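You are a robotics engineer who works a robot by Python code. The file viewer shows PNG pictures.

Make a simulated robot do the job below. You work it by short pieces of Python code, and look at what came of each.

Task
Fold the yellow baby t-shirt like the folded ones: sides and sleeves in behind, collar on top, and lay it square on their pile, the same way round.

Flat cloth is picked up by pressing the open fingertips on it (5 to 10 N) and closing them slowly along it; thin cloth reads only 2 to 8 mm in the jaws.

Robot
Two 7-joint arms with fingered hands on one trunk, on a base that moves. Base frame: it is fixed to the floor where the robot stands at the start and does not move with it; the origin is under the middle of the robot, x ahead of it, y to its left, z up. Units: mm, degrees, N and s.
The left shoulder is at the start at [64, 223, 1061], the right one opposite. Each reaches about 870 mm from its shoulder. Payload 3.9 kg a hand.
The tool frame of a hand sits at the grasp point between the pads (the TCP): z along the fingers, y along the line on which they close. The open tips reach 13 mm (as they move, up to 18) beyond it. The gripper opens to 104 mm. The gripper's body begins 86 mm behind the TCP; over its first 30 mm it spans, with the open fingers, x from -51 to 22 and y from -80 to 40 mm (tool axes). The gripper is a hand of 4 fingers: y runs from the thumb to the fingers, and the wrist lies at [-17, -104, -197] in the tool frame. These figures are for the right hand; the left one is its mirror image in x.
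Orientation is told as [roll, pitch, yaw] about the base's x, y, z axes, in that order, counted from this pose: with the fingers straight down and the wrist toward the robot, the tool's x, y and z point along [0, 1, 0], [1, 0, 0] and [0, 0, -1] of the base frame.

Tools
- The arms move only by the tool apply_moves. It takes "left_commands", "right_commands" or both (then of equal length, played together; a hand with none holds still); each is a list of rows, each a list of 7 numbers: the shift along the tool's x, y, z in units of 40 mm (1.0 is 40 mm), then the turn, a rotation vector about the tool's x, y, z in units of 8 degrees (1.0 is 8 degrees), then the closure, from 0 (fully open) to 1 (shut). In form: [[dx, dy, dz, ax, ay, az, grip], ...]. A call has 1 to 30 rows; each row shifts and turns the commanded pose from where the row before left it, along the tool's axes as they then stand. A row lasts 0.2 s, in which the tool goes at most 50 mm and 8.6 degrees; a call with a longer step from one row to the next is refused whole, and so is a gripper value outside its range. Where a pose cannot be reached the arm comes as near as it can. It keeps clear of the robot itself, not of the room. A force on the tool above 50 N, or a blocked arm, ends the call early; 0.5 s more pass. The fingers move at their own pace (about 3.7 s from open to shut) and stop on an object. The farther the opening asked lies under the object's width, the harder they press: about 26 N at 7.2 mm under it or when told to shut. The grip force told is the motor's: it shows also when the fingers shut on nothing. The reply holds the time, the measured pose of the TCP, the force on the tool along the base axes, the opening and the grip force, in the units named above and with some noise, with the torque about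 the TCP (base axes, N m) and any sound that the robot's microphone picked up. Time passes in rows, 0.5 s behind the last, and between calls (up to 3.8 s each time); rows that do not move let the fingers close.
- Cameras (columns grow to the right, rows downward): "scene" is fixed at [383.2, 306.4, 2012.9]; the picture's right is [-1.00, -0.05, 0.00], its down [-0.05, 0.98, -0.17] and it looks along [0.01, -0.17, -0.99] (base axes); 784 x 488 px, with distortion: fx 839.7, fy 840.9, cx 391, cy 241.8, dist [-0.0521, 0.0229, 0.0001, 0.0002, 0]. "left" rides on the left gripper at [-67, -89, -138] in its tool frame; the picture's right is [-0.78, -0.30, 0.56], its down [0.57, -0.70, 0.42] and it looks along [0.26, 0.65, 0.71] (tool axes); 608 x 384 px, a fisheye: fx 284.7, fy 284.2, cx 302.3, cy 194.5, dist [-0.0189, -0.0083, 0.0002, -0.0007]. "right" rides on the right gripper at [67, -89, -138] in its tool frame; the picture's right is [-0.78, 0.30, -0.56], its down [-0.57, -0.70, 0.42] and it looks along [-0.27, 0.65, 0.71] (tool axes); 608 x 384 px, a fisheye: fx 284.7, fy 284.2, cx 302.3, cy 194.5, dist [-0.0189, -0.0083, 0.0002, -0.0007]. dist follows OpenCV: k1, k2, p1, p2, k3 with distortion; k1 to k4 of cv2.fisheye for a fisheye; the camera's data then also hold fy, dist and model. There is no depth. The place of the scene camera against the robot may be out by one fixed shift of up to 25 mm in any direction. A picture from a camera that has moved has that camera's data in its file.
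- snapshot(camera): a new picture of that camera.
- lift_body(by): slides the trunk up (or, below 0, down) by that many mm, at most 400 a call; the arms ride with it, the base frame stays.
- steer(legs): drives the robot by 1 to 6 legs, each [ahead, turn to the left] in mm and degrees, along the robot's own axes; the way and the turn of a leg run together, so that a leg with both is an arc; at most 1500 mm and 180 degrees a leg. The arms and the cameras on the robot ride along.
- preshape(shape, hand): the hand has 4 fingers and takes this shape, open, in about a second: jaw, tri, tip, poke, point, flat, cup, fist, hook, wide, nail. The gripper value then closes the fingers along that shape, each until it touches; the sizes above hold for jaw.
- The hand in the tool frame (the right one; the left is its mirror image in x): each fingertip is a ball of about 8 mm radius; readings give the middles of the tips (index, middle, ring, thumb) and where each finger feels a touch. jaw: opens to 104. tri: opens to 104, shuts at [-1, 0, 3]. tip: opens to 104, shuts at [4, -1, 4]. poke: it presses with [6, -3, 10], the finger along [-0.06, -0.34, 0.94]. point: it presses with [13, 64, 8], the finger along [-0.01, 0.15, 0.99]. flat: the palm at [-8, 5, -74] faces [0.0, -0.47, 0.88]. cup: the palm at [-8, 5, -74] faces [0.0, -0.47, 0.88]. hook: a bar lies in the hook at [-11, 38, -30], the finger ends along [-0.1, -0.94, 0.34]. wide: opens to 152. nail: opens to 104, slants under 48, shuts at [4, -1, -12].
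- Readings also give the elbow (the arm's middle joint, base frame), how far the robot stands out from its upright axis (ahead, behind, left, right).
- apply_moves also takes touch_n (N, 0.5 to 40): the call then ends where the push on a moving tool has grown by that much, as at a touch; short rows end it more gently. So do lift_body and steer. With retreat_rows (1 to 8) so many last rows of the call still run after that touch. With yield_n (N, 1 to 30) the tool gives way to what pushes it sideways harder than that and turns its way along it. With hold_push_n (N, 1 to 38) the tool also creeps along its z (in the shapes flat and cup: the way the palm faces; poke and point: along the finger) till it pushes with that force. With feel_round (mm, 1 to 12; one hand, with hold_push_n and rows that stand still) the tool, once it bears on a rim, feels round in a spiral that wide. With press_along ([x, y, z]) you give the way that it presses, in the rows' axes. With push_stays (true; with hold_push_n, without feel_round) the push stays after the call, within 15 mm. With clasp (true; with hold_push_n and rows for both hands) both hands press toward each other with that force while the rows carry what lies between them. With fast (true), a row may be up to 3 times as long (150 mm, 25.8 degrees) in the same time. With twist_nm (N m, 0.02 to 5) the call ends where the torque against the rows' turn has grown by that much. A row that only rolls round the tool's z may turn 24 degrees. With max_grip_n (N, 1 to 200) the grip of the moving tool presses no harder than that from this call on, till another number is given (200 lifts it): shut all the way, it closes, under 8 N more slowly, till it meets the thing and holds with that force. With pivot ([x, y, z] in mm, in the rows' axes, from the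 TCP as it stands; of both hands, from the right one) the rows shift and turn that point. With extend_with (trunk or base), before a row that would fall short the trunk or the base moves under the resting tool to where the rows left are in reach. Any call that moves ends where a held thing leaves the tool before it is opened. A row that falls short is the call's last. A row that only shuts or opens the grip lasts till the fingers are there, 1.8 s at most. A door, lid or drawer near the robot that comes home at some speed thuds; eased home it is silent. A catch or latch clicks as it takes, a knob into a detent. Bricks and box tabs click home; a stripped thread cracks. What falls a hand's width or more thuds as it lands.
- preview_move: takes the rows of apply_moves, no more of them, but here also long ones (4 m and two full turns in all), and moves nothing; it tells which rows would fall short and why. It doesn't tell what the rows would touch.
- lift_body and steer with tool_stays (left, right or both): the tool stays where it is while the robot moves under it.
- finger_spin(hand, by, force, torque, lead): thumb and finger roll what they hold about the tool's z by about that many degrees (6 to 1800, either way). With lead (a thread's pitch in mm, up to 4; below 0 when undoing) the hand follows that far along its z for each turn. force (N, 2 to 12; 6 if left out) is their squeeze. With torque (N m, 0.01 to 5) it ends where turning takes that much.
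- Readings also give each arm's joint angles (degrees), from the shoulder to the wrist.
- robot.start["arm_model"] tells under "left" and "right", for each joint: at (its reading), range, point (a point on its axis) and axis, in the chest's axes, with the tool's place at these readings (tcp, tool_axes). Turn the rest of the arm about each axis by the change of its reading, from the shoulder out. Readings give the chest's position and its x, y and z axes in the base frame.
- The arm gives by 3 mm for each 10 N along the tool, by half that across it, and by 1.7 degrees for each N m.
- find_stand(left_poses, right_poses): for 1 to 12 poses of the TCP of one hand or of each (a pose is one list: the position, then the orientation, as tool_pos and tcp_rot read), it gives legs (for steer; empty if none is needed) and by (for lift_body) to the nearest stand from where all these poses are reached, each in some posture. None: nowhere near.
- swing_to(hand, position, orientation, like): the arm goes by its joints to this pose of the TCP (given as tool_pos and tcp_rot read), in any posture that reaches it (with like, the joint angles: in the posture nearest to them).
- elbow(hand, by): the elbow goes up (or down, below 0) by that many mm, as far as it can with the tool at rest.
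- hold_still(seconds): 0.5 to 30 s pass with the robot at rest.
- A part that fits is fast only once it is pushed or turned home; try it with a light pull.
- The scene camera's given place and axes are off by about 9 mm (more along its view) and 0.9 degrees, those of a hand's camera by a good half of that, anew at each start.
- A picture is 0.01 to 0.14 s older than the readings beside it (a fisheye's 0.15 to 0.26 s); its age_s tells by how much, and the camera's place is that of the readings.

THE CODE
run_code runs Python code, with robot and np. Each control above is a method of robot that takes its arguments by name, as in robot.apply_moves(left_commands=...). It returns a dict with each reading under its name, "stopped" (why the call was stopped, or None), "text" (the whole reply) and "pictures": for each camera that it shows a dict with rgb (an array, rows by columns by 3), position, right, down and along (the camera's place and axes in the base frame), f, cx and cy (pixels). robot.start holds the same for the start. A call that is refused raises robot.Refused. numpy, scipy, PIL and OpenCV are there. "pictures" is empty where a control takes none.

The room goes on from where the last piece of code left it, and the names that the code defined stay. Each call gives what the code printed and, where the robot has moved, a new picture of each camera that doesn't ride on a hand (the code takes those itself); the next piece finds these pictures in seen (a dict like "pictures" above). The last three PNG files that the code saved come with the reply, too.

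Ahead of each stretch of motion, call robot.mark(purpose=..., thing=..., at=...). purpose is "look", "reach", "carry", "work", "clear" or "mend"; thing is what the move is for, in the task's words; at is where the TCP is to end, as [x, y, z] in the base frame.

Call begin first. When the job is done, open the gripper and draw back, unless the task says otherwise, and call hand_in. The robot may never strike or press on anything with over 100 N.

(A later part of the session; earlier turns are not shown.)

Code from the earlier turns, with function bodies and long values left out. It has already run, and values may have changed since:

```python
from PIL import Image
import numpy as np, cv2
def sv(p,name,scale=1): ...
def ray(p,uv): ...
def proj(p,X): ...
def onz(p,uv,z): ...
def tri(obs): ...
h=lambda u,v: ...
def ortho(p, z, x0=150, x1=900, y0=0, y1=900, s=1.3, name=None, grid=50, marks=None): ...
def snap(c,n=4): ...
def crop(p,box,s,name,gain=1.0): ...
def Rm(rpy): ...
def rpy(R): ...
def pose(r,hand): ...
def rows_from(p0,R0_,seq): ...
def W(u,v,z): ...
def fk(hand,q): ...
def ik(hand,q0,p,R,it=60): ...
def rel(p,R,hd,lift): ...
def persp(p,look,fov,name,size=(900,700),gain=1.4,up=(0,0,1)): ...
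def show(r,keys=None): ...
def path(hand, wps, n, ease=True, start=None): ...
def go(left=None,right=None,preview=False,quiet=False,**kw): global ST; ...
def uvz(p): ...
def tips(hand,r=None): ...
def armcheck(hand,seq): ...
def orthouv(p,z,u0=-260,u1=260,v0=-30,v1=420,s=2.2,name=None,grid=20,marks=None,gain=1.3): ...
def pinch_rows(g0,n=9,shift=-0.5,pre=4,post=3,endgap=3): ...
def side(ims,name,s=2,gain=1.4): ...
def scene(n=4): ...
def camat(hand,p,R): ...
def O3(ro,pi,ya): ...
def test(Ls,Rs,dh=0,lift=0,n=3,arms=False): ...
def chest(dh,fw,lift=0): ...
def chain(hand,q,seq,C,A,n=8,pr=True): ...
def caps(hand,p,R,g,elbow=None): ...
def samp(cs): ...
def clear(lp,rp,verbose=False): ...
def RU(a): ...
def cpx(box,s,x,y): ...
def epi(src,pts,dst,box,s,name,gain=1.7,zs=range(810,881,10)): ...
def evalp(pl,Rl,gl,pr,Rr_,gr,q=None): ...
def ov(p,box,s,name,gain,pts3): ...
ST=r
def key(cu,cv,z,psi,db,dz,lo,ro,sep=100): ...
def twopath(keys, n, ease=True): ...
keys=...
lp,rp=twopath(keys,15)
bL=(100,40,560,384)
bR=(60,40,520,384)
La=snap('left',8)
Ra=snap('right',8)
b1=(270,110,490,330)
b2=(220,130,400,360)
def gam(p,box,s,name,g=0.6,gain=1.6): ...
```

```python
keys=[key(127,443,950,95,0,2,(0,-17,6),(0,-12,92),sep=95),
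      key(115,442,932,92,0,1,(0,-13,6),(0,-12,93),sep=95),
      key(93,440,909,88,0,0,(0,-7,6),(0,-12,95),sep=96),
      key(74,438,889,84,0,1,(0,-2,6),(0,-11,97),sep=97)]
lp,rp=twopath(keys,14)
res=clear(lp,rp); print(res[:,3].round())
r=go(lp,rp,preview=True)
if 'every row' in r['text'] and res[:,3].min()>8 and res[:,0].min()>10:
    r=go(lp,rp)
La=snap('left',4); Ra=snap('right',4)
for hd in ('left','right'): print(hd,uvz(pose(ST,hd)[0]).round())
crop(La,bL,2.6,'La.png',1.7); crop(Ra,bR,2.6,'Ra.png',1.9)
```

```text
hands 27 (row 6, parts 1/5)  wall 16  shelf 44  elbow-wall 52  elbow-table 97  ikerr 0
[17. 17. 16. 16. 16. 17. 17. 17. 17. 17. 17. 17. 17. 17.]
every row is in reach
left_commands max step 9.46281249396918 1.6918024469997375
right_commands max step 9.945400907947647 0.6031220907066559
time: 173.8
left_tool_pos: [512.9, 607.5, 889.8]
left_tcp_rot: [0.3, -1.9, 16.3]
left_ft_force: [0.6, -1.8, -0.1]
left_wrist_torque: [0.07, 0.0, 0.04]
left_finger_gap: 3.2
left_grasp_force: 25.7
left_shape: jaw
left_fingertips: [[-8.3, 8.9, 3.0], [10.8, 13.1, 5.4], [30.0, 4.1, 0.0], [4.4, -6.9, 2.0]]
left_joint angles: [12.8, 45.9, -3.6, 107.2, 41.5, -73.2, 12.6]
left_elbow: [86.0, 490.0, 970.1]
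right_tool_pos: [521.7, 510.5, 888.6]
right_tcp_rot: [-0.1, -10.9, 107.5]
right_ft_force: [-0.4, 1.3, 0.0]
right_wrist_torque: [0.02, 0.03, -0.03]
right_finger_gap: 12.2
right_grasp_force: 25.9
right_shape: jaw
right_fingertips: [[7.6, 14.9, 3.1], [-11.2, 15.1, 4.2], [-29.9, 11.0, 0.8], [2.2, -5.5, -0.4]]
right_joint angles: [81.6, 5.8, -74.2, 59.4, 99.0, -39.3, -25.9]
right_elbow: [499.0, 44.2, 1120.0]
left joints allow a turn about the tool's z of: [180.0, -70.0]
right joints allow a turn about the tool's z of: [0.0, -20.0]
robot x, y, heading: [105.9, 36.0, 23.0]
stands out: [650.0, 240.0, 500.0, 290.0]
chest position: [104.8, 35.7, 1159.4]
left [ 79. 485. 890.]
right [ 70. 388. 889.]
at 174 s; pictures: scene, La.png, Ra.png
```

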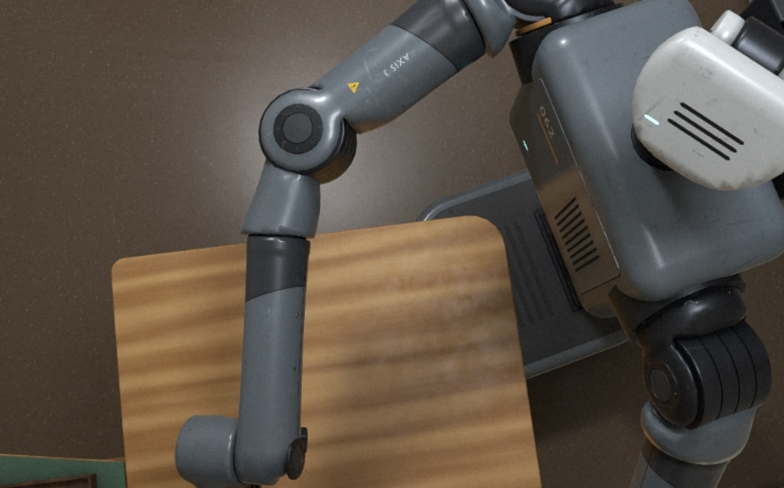

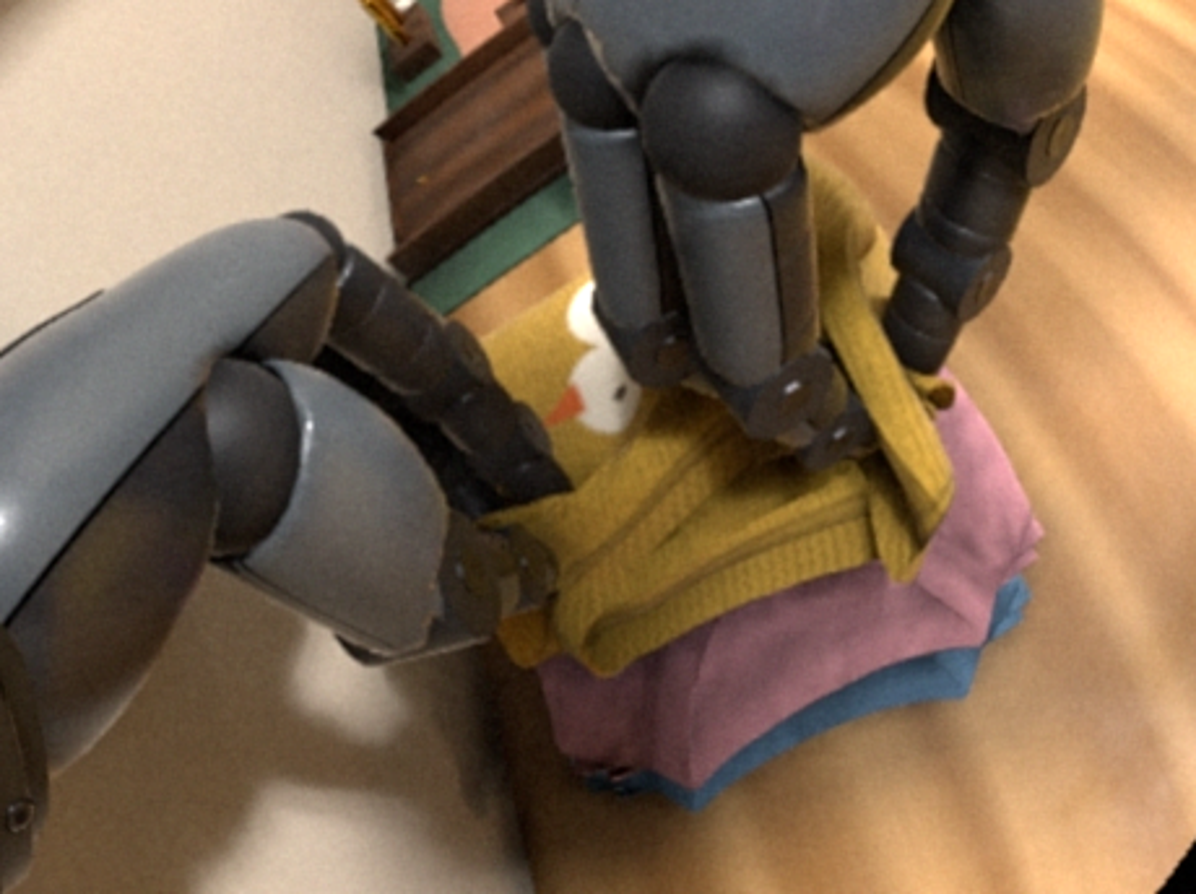

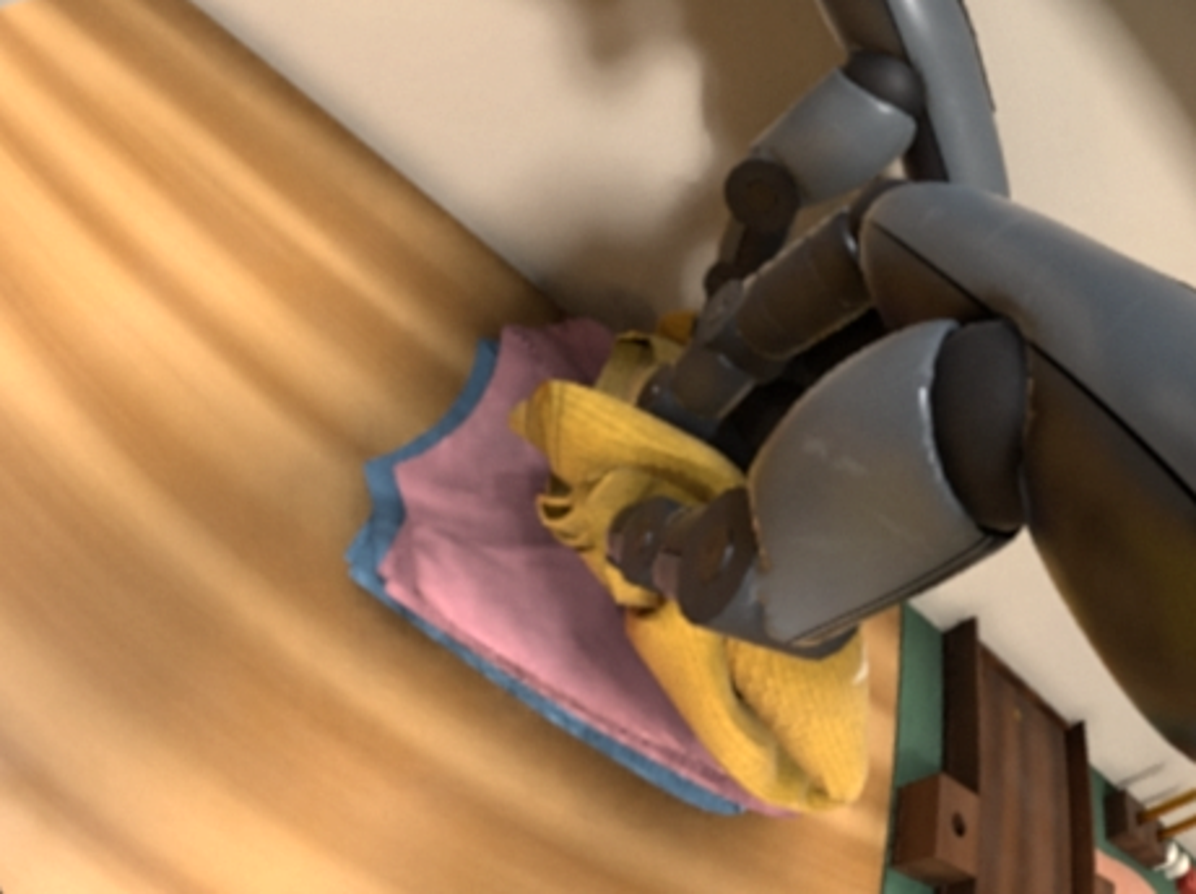

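```python
La=snap('left',6); Ra=snap('right',6)
print(uvz(La['position']),uvz(Ra['position']))
for nm,a,b in (('pink near-right',(1042,532),(380,572)),('pink tip R',(982,645),(396,468)),('pink tip L',(695,790),(503,328)),('blue tip R',(968,695),(365,463)),('blue tip L',(697,810),(482,340)),('L collar tip',(605,675),(618,338)),('R collar tip',(905,582),(512,420)),('R shoulder',(948,480),(558,383))):
    X,e=tri([(La,cpx(bL,2.6,*a)),(Ra,cpx(bR,2.6,*b))]); print(nm,uvz(X).round(),e)
for z in (850,865,880):
    print(z,'Ra crest corner',[uvz(onz(Ra,cpx(bR,2.6,*q),z))[0].round().tolist() for q in ((800,808),(855,798),(866,680))],'La crest',[uvz(onz(La,cpx(bL,2.6,*q),z))[0].round().tolist() for q in ((485,335),(585,280),(810,160),(547,425))])
orthouv(La,870,-40,240,340,560,4,'o1.png',gain=1.8)
orthouv(Ra,858,-40,240,340,560,4,'o2.png',gain=1.8)
```

```text
[  -7.4  407.8 1023.3] [  17.7  267.3 1006.6]
pink near-right [ 33. 372. 838.] [4.7, 4.7]
pink tip R [ 17. 399. 842.] [2.8, 2.8]
pink tip L [ 13. 477. 844.] [3.0, 3.0]
blue tip R [  9. 406. 824.] [3.4, 3.4]
blue tip L [ 10. 484. 827.] [3.0, 3.0]
L collar tip [ 45. 480. 870.] [1.9, 1.9]
R collar tip [ 32. 409. 875.] [2.2, 2.2]
R shoulder [ 33. 395. 907.] [3.2, 3.2]
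850 Ra crest corner [[175.0, 376.0, 850.0], [202.0, 392.0, 850.0], [201.0, 445.0, 850.0]] La crest [[194.0, 502.0, 850.0], [188.0, 457.0, 850.0], [178.0, 367.0, 850.0], [140.0, 487.0, 850.0]]
865 Ra crest corner [[160.0, 366.0, 865.0], [184.0, 380.0, 865.0], [183.0, 428.0, 865.0]] La crest [[177.0, 494.0, 865.0], [171.0, 453.0, 865.0], [162.0, 371.0, 865.0], [127.0, 480.0, 865.0]]
880 Ra crest corner [[145.0, 356.0, 880.0], [167.0, 368.0, 880.0], [166.0, 411.0, 880.0]] La crest [[159.0, 485.0, 880.0], [155.0, 449.0, 880.0], [146.0, 374.0, 880.0], [114.0, 473.0, 880.0]]
at 174 s; pictures: o1.png, o2.png
```

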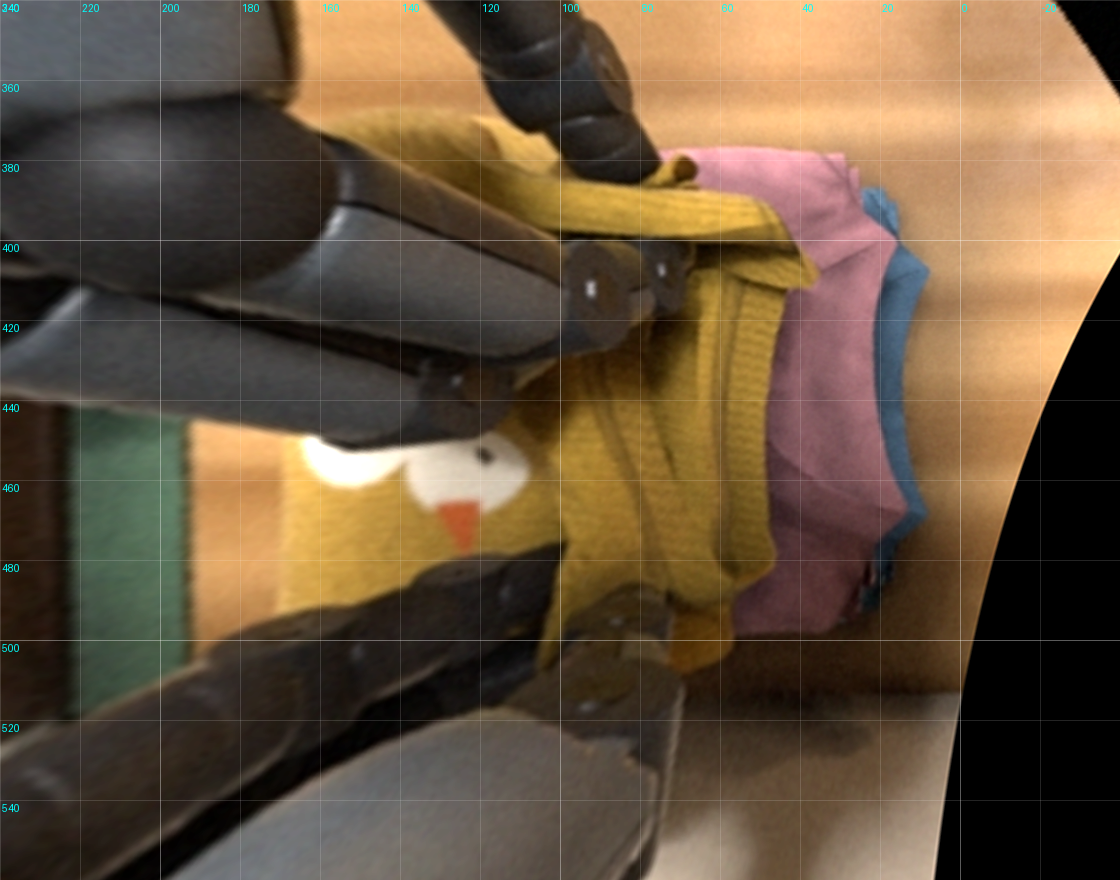

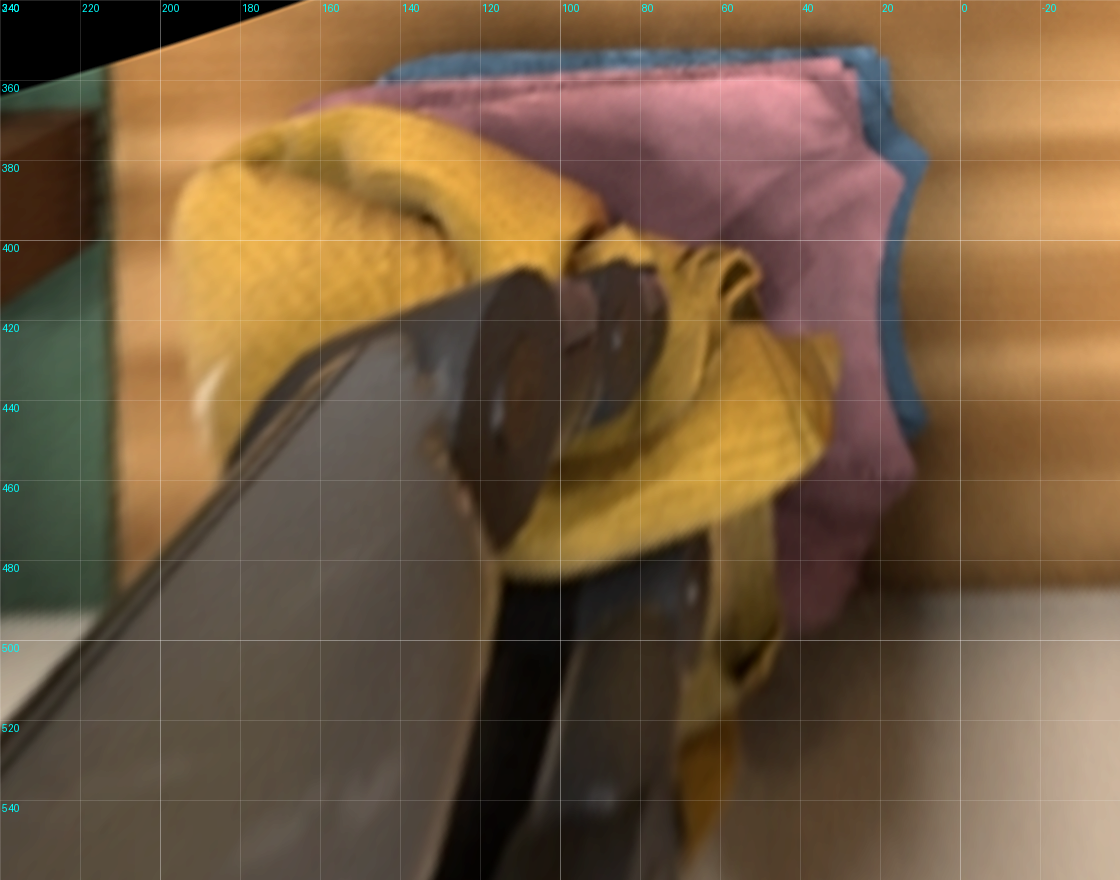

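```python
RLq=O3(0,-3,5); RRq=O3(0,-9,98)
lp=path('left',[(W(80,485,863),RLq,1.0)],4)
rp=path('right',[(W(64,388,865),RRq,1.0)],4)
n=7
for i in range(1,n+1):
    t=i/n
    lp.append((W(80-13*t,484-1*t,863-2*t),RLq,0.92-0.27*t))
    rp.append((W(64+1*t,388-9*t,865),RRq,0.88-0.24*t))
res=clear(lp,rp)
r=go(lp,rp,preview=True)
if 'every row' in r['text'] and res[:,3].min()>8 and res[:,0].min()>8:
    r=go(lp,rp)
La=snap('left',4); Ra=snap('right',4)
for hd in ('left','right'): print(hd,uvz(pose(ST,hd)[0]).round(),uvz(tips(hd)).round().tolist())
bL=(200,60,540,384); bR=(130,100,470,384)
crop(La,bL,3.4,'La.png',1.8); crop(Ra,bR,3.4,'Ra.png',1.9)
```

```text
hands 26 (row 5, parts 1/5)  wall 17  shelf 71  elbow-wall 53  elbow-table 97  ikerr 0
every row is in reach
left_commands max step 7.9646825453221695 0.4335853564487368
right_commands max step 7.22488065870073 0.6270340192911652
time: 176.5
left_tool_pos: [501.0, 603.9, 861.3]
left_tcp_rot: [0.1, -2.9, 15.3]
left_ft_force: [0.4, -0.3, 1.5]
left_wrist_torque: [0.06, 0.0, 0.03]
left_finger_gap: 39.6
left_grasp_force: 13.7
left_shape: jaw
left_fingertips: [[-9.5, 28.8, 3.8], [9.9, 27.2, 1.8], [32.4, 24.9, 0.3], [0.0, -23.7, 1.3]]
left_joint angles: [8.0, 44.7, -3.2, 108.2, 40.6, -68.6, 10.7]
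left_elbow: [65.9, 479.0, 958.9]
right_tool_pos: [518.6, 500.4, 866.0]
right_tcp_rot: [0.2, -8.7, 108.1]
right_ft_force: [0.0, -0.1, 0.2]
right_wrist_torque: [-0.01, 0.01, 0.0]
right_finger_gap: 36.7
right_grasp_force: 0.0
right_shape: jaw
right_fingertips: [[8.9, 26.4, 3.8], [-11.6, 26.1, 4.9], [-32.0, 26.9, 0.1], [0.5, -27.1, 2.8]]
right_joint angles: [80.0, 5.6, -75.4, 59.5, 97.9, -40.0, -26.1]
right_elbow: [498.2, 42.1, 1111.1]
left joints allow a turn about the tool's z of: [190.0, -80.0]
right joints allow a turn about the tool's z of: [0.0, -20.0]
robot x, y, heading: [105.9, 36.0, 23.0]
stands out: [650.0, 240.0, 500.0, 290.0]
chest position: [104.4, 35.6, 1159.4]
left [ 66. 484. 861.] [[96.0, 477.0, 859.0], [93.0, 496.0, 861.0], [88.0, 518.0, 862.0], [43.0, 482.0, 859.0]]
right [ 65. 379. 866.] [[53.0, 404.0, 866.0], [73.0, 407.0, 865.0], [93.0, 410.0, 870.0], [68.0, 353.0, 859.0]]
at 177 s; pictures: scene, La.png, Ra.png
```

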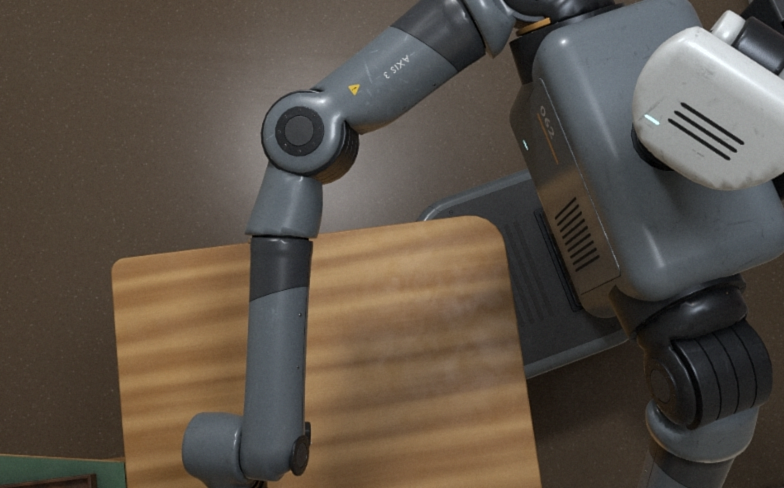

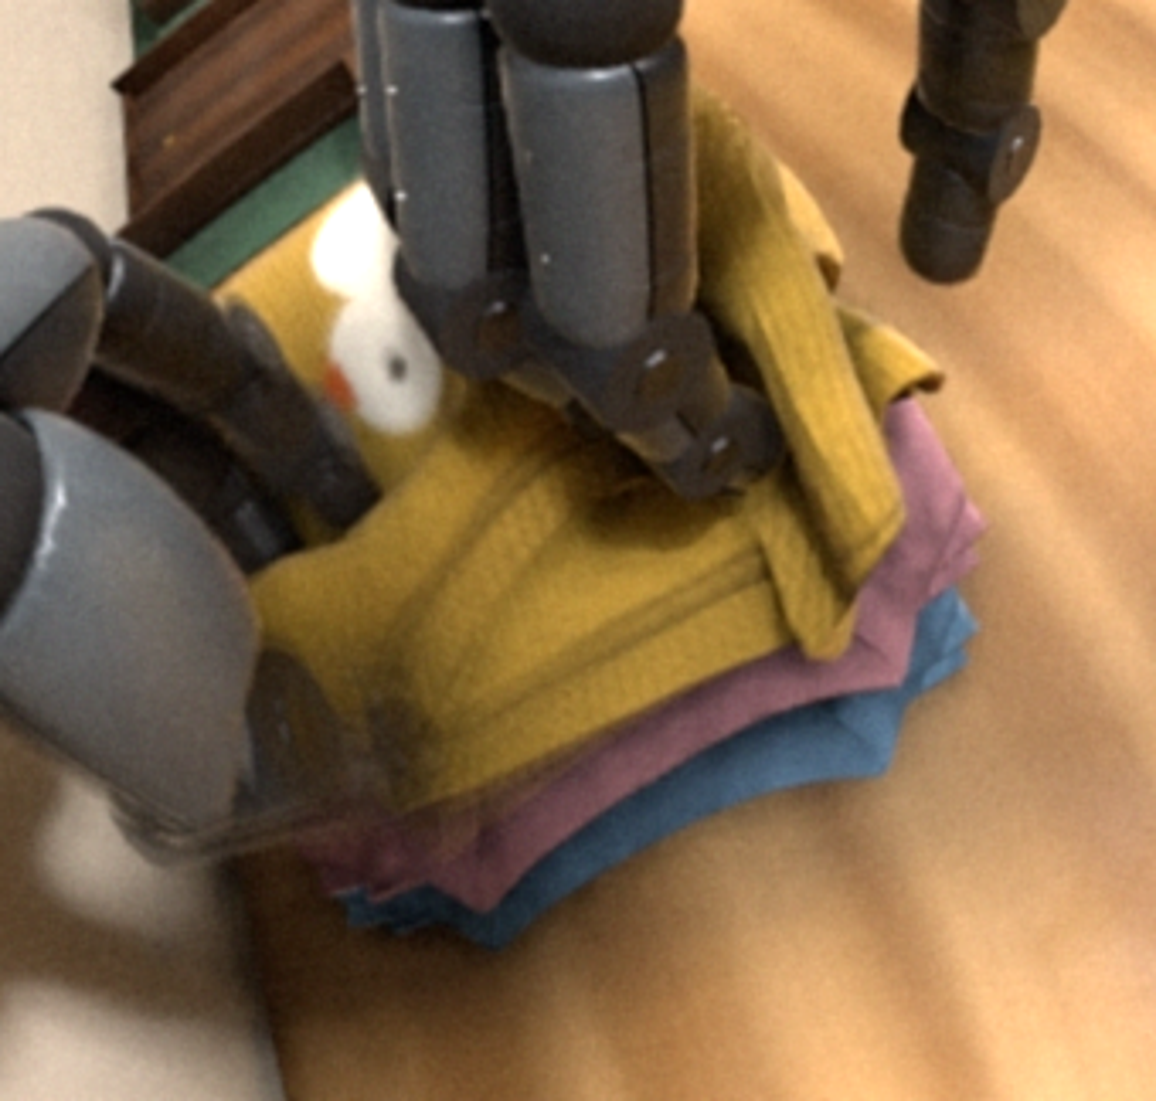

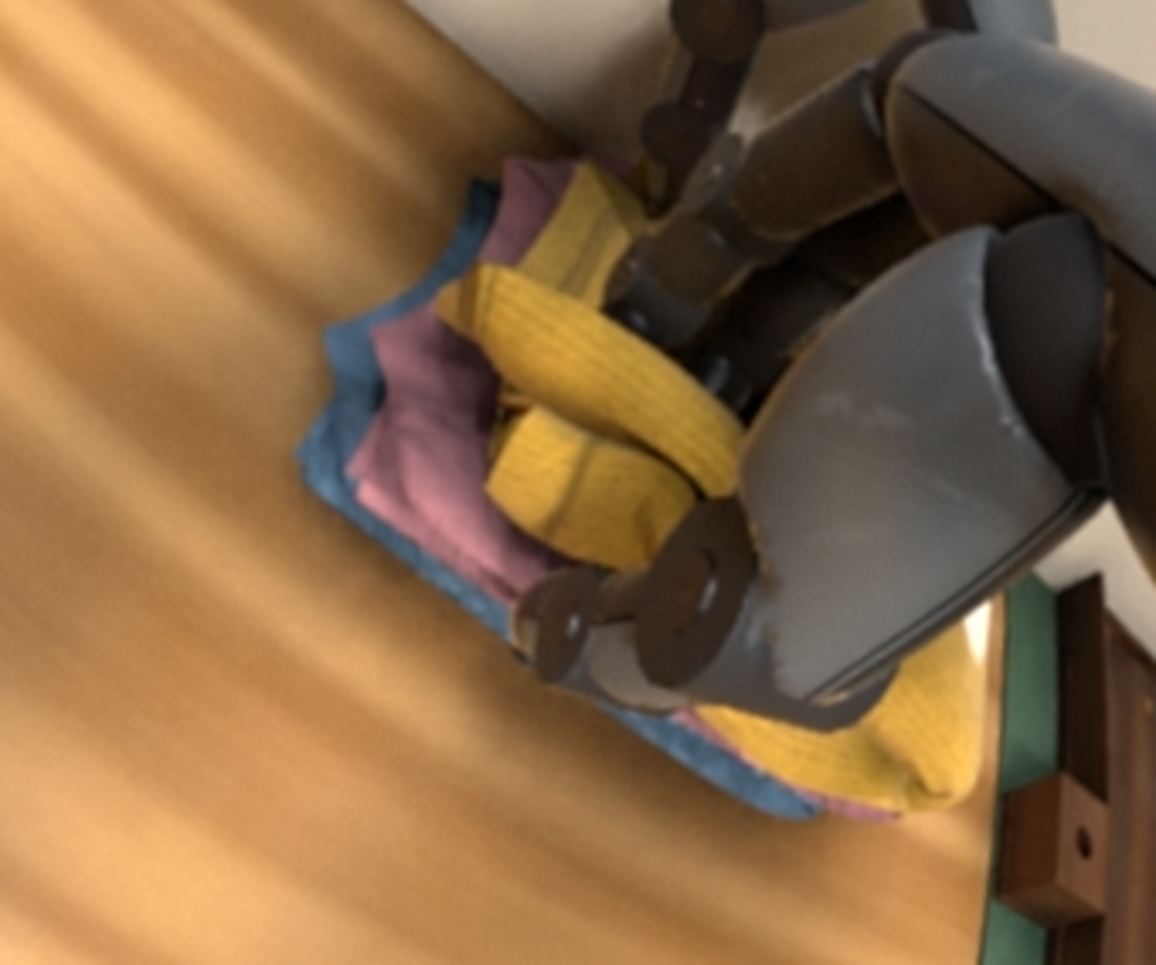

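```python
robot.mark(purpose='clear',thing='folded yellow t-shirt (let go)',at=list(W(66,480,915)))
lp=path('left',[(W(66,484,885),RLq,0.65),(W(66,481,915),O3(0,-3,5),0.65)],6)
rp=path('right',[(W(65,379,890),RRq,0.64),(W(65,374,920),O3(0,-9,95),0.64)],6)
res=clear(lp,rp)
r=go(lp,rp)
La=snap('left',5); Ra=snap('right',5)
crop(La,bL,3.4,'La.png',1.8); crop(Ra,bR,3.4,'Ra.png',1.9)
orthouv(La,872,-40,240,340,560,4,'o1.png',gain=1.8)
```

```text
hands 28 (row 0, parts 1/5)  wall 18  shelf 42  elbow-wall 47  elbow-table 99  ikerr 0
time: 178.9
left_tool_pos: [501.5, 600.9, 914.5]
left_tcp_rot: [0.0, -2.8, 15.4]
left_ft_force: [0.2, -0.2, -0.1]
left_wrist_torque: [0.04, 0.03, 0.02]
left_finger_gap: 31.7
left_grasp_force: 0.1
left_shape: jaw
left_fingertips: [[-9.7, 25.0, 4.0], [11.2, 26.0, 4.0], [31.5, 25.8, -0.1], [-0.2, -27.1, 2.8]]
left_joint angles: [11.2, 47.4, -0.5, 111.8, 44.1, -75.5, 12.9]
left_elbow: [76.1, 492.9, 973.1]
right_tool_pos: [519.1, 494.5, 919.2]
right_tcp_rot: [-0.1, -9.0, 105.5]
right_ft_force: [0.3, 0.1, -0.2]
right_wrist_torque: [0.0, 0.05, 0.02]
right_finger_gap: 36.7
right_grasp_force: 0.1
right_shape: jaw
right_fingertips: [[8.9, 26.4, 3.8], [-11.6, 26.1, 4.9], [-32.0, 26.9, 0.1], [0.5, -27.1, 2.8]]
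right_joint angles: [85.4, 12.3, -77.3, 69.5, 96.5, -39.0, -14.8]
right_elbow: [516.9, 24.1, 1145.1]
left joints allow a turn about the tool's z of: [190.0, -80.0]
right joints allow a turn about the tool's z of: [10.0, -30.0]
robot x, y, heading: [105.9, 36.0, 23.0]
stands out: [650.0, 240.0, 510.0, 290.0]
chest position: [104.6, 35.5, 1158.3]
at 179 s; pictures: scene, La.png, Ra.png, o1.png
```

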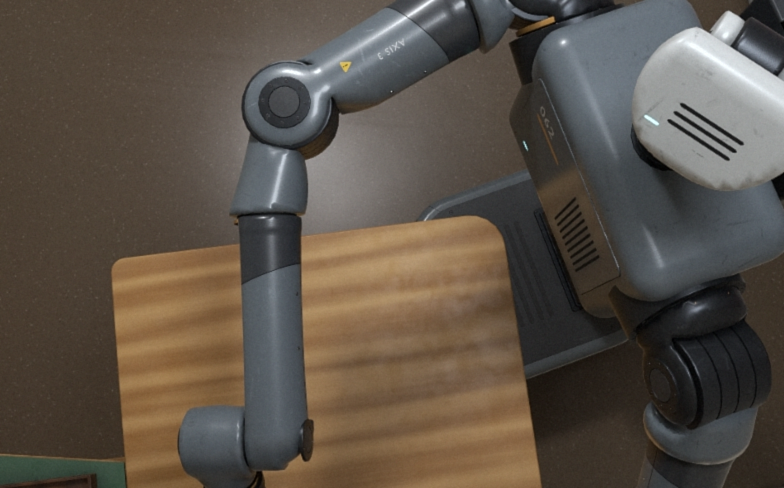

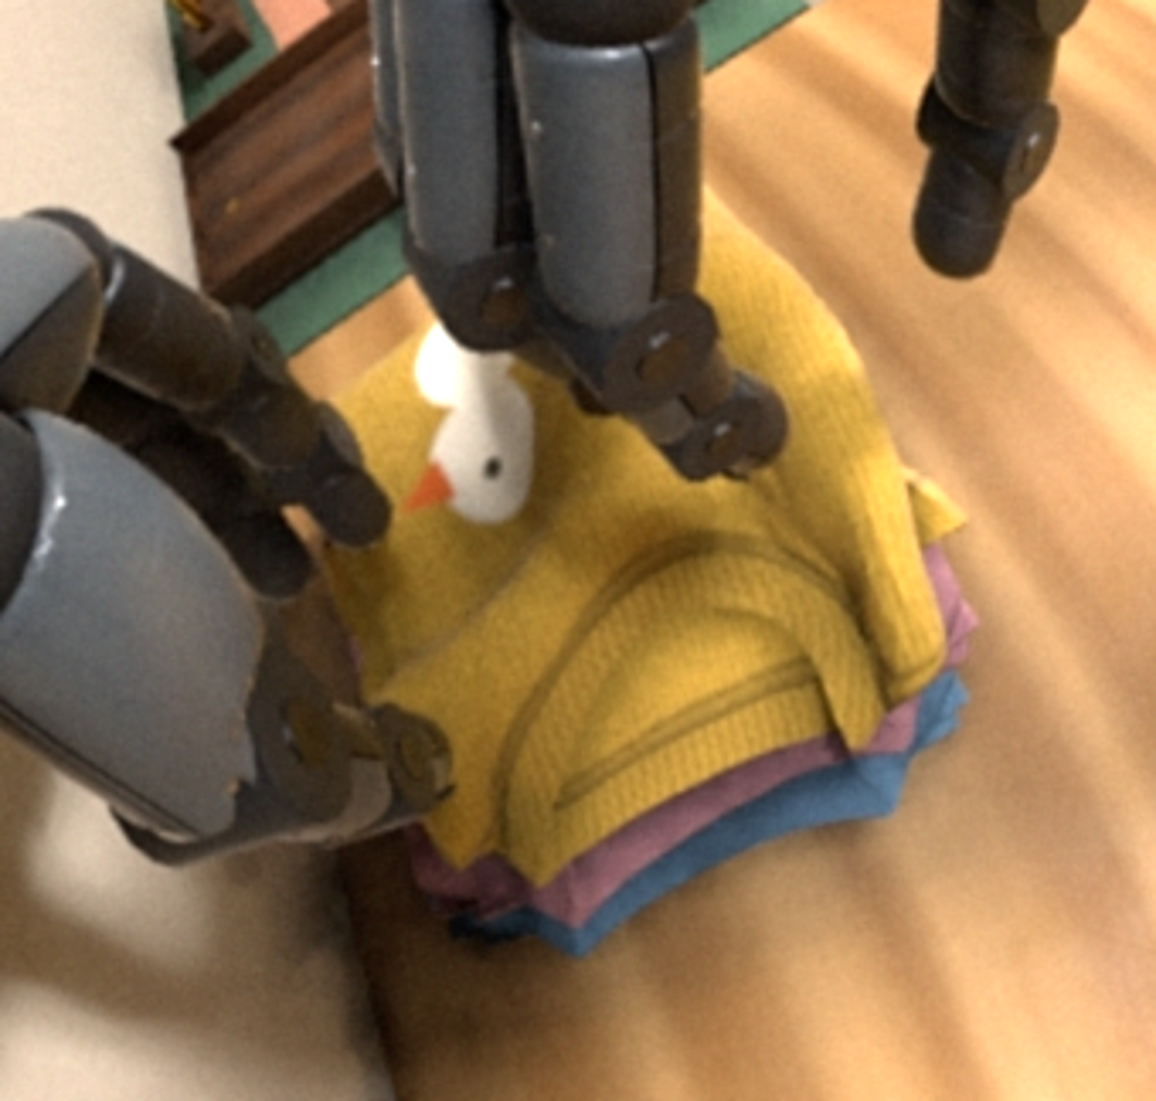

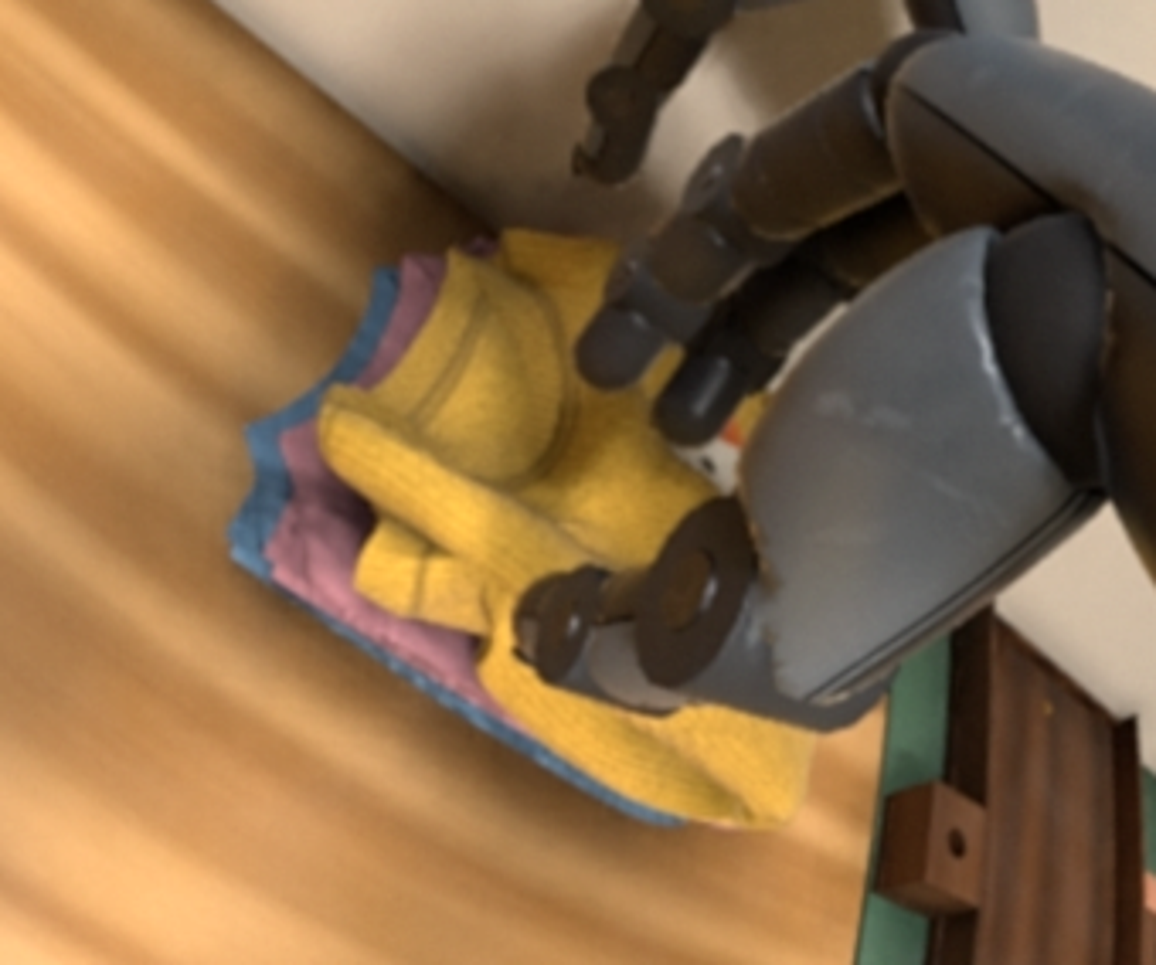

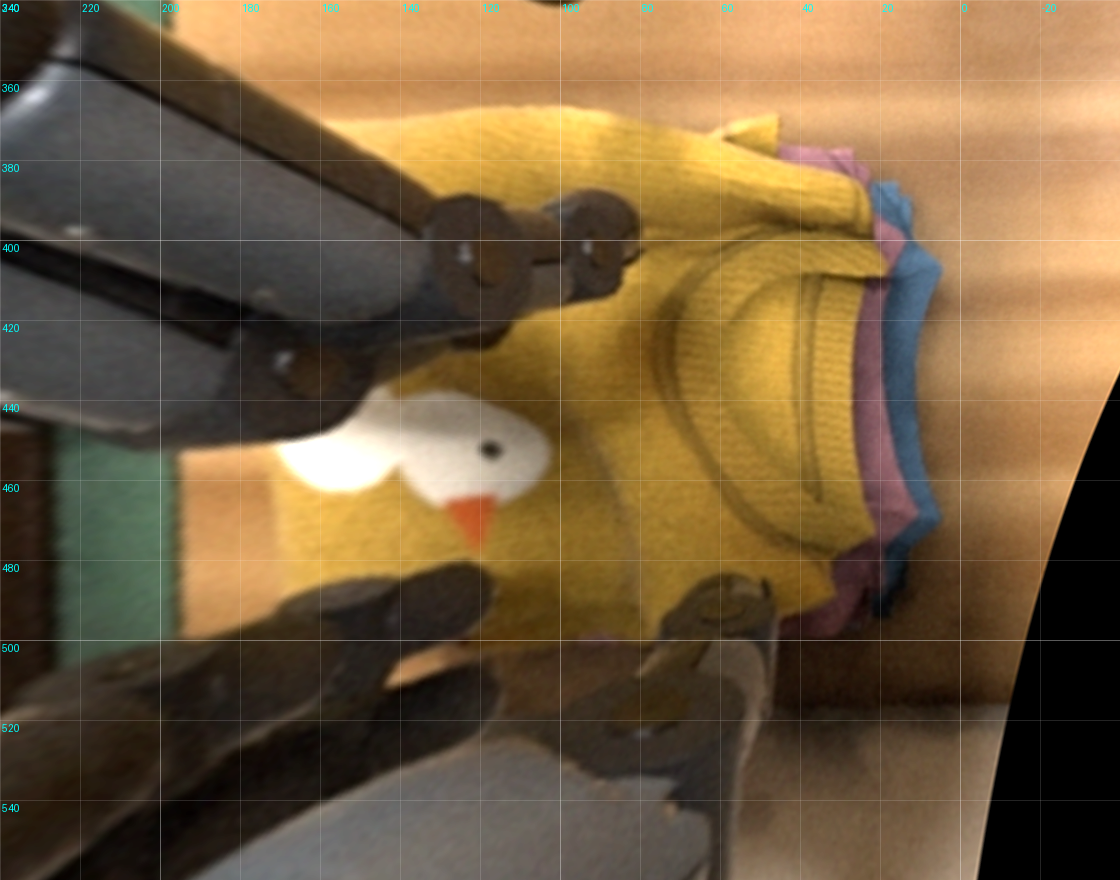

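```python
La=snap('left',8); Ra=snap('right',8)
print(uvz(La['position']),uvz(Ra['position']))
for nm,a,b in (('pink near-right',(978,622),(266,553)),('blue tip R',(893,812),(247,427)),('pink tip L',(578,928),(402,257)),('L collar tip',(540,887),(450,248)),('L shoulder',(462,870),(503,232)),('R collar tip',(855,752),(335,385)),('R shoulder',(942,665),(322,432)),('hem corner',(968,520),(355,582)),('eye',(492,467),(708,465))):
    X,e=tri([(La,cpx(bL,3.4,*a)),(Ra,cpx(bR,3.4,*b))]); print(nm,uvz(X).round(),e)
pts={'a':cpx(bL,3.4,850,345),'b':cpx(bL,3.4,900,470),'c':cpx(bL,3.4,760,250),'d':cpx(bL,3.4,715,540),'e':cpx(bL,3.4,706,188)}
epi(La,pts,Ra,bR,3.4,'Ra.png',1.8,zs=range(850,901,10))
orthouv(Ra,865,-40,240,330,560,4,'o2.png',gain=1.8)
```

```text
[ -23.4  405.2 1047. ] [   8.1  257.8 1041. ]
pink near-right [ 32. 371. 841.] [4.6, 4.6]
blue tip R [  9. 406. 826.] [3.1, 3.1]
pink tip L [ 13. 478. 844.] [2.7, 2.7]
L collar tip [ 22. 477. 859.] [2.4, 2.4]
L shoulder [ 31. 490. 866.] [1.8, 1.8]
R collar tip [ 19. 408. 860.] [2.1, 2.1]
R shoulder [ 22. 387. 871.] [2.2, 2.2]
hem corner [ 47. 366. 862.] [2.3, 2.3]
eye [112. 451. 879.] [0.3, 0.3]
at 179 s; pictures: Ra.png, o2.png
```

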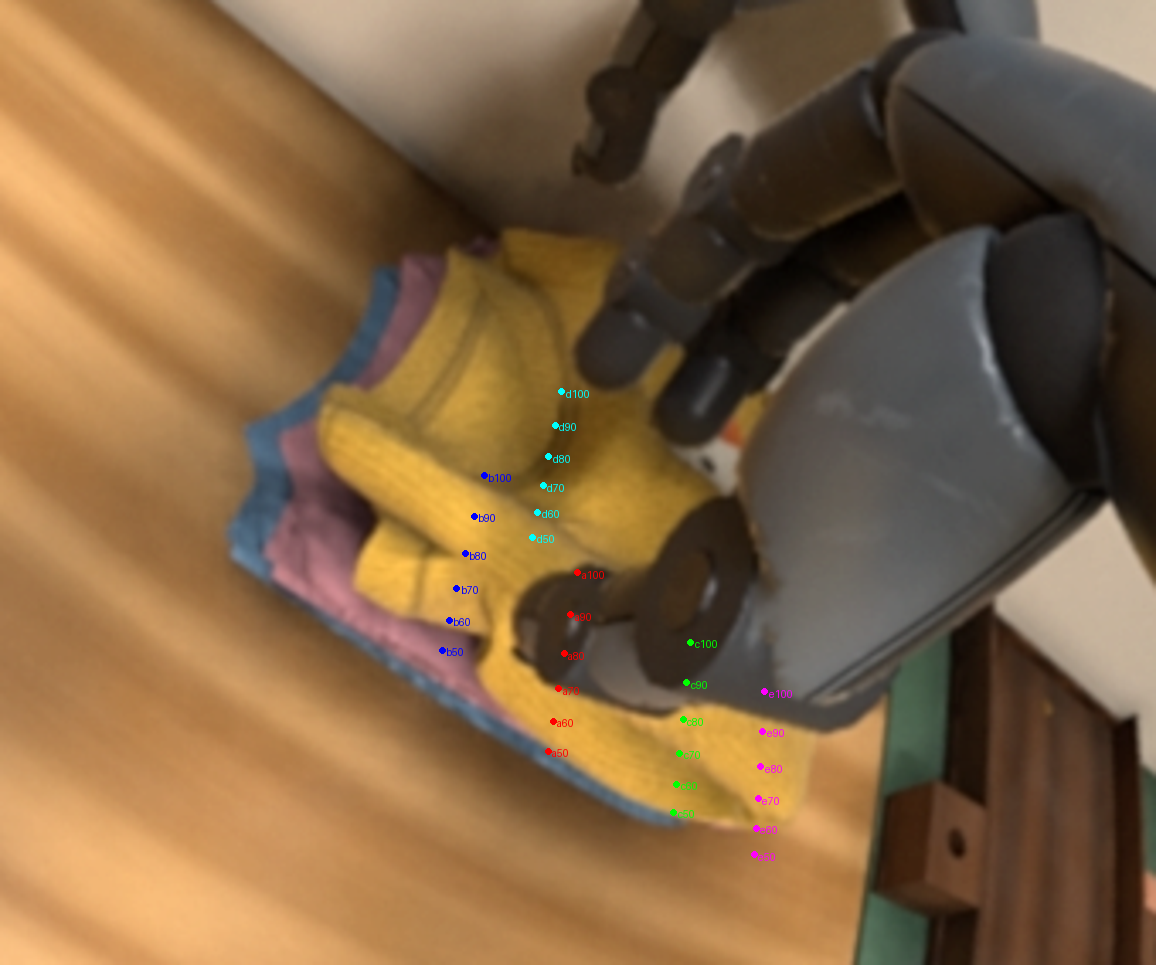

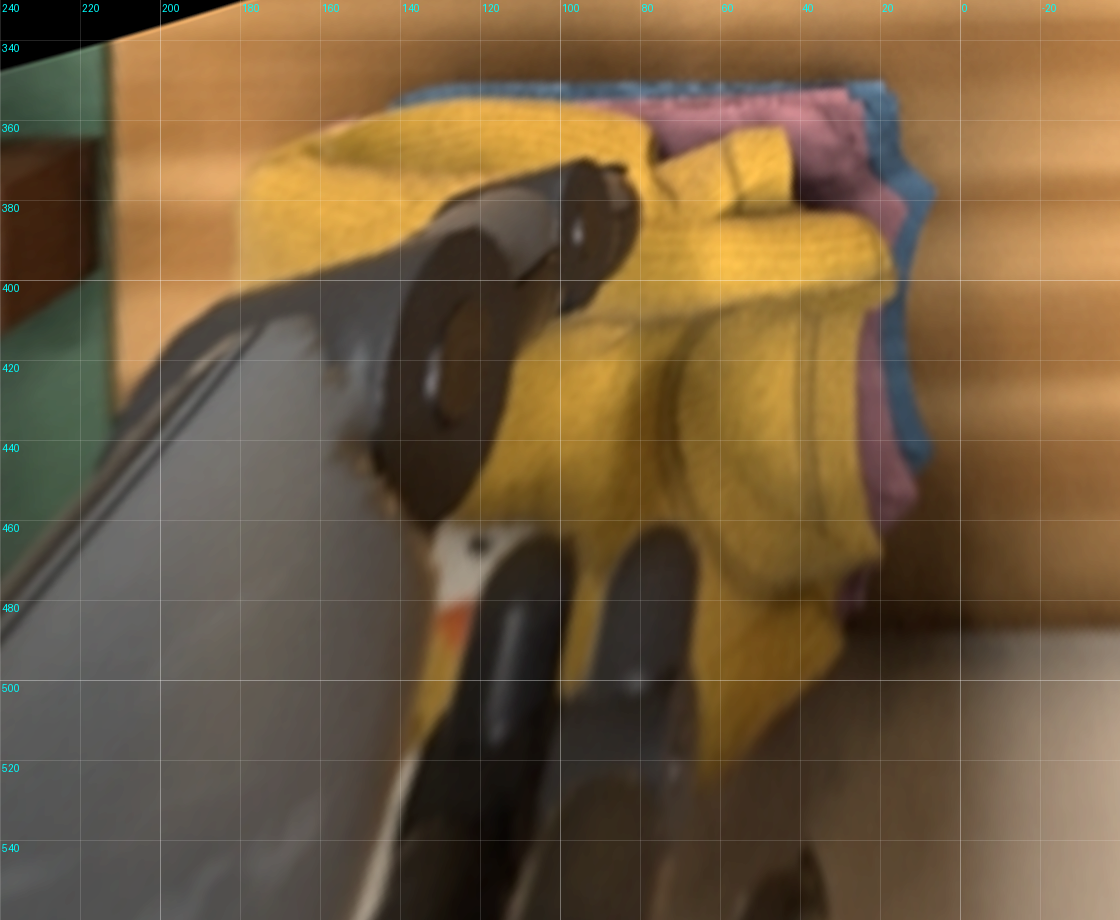

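```python
robot.mark(purpose='clear',thing='folded yellow t-shirt (right hand draws back)',at=list(W(45,205,940)))
rp=path('right',[(W(63,340,930),O3(0,-9,90),0.5),(W(45,205,940),O3(0,-12,70),0.0)],13)
res=clear(None,rp)
r=go(None,rp,preview=True)
if 'every row' in r['text'] and res[:,0].min()>8:
    r=go(None,rp)
La=snap('left',6); Ra=snap('right',6)
print(uvz(La['position']),uvz(Ra['position']))
crop(La,bL,3.4,'La.png',1.8); sv(Ra,'Ra.png',2)
orthouv(La,872,-40,240,340,560,4,'o1.png',gain=1.6)
```

```text
hands 39 (row 0, parts 1/5)  wall 21  shelf 43  elbow-wall 47  elbow-table 111  ikerr 0
every row is in reach
right_commands max step 16.29872322818876 2.4361306030845244
time: 181.9
left_tool_pos: [501.5, 600.9, 914.5]
left_tcp_rot: [0.1, -2.9, 15.3]
left_ft_force: [0.3, -0.3, 0.0]
left_wrist_torque: [0.04, 0.04, 0.04]
left_finger_gap: 31.7
left_grasp_force: 0.0
left_shape: jaw
left_fingertips: [[-9.7, 25.0, 4.0], [11.2, 26.0, 4.0], [31.5, 25.8, -0.1], [-0.2, -27.1, 2.8]]
left_joint angles: [11.1, 47.2, -0.5, 111.7, 43.8, -75.3, 12.7]
left_elbow: [76.1, 492.3, 973.9]
right_tool_pos: [530.2, 325.7, 939.9]
right_tcp_rot: [0.0, -12.1, 80.5]
right_ft_force: [0.2, 0.1, -0.2]
right_wrist_torque: [0.01, 0.03, 0.02]
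right_finger_gap: 101.5
right_grasp_force: 0.1
right_shape: jaw
right_fingertips: [[12.4, 57.3, 2.0], [-10.8, 59.1, 3.5], [-34.8, 60.3, 0.8], [0.1, -61.0, 1.0]]
right_joint angles: [73.7, 49.5, -82.0, 120.2, 43.6, -39.2, 48.4]
right_elbow: [560.0, -166.0, 1147.1]
right joints allow a turn about the tool's z of: [130.0, -20.0]
robot x, y, heading: [105.9, 36.0, 23.0]
stands out: [650.0, 240.0, 510.0, 430.0]
chest position: [104.7, 35.4, 1160.2]
[ -23.5  405.2 1046.9] [ -57.2  118.8 1055.8]
at 182 s; pictures: scene, La.png, Ra.png, o1.png
```

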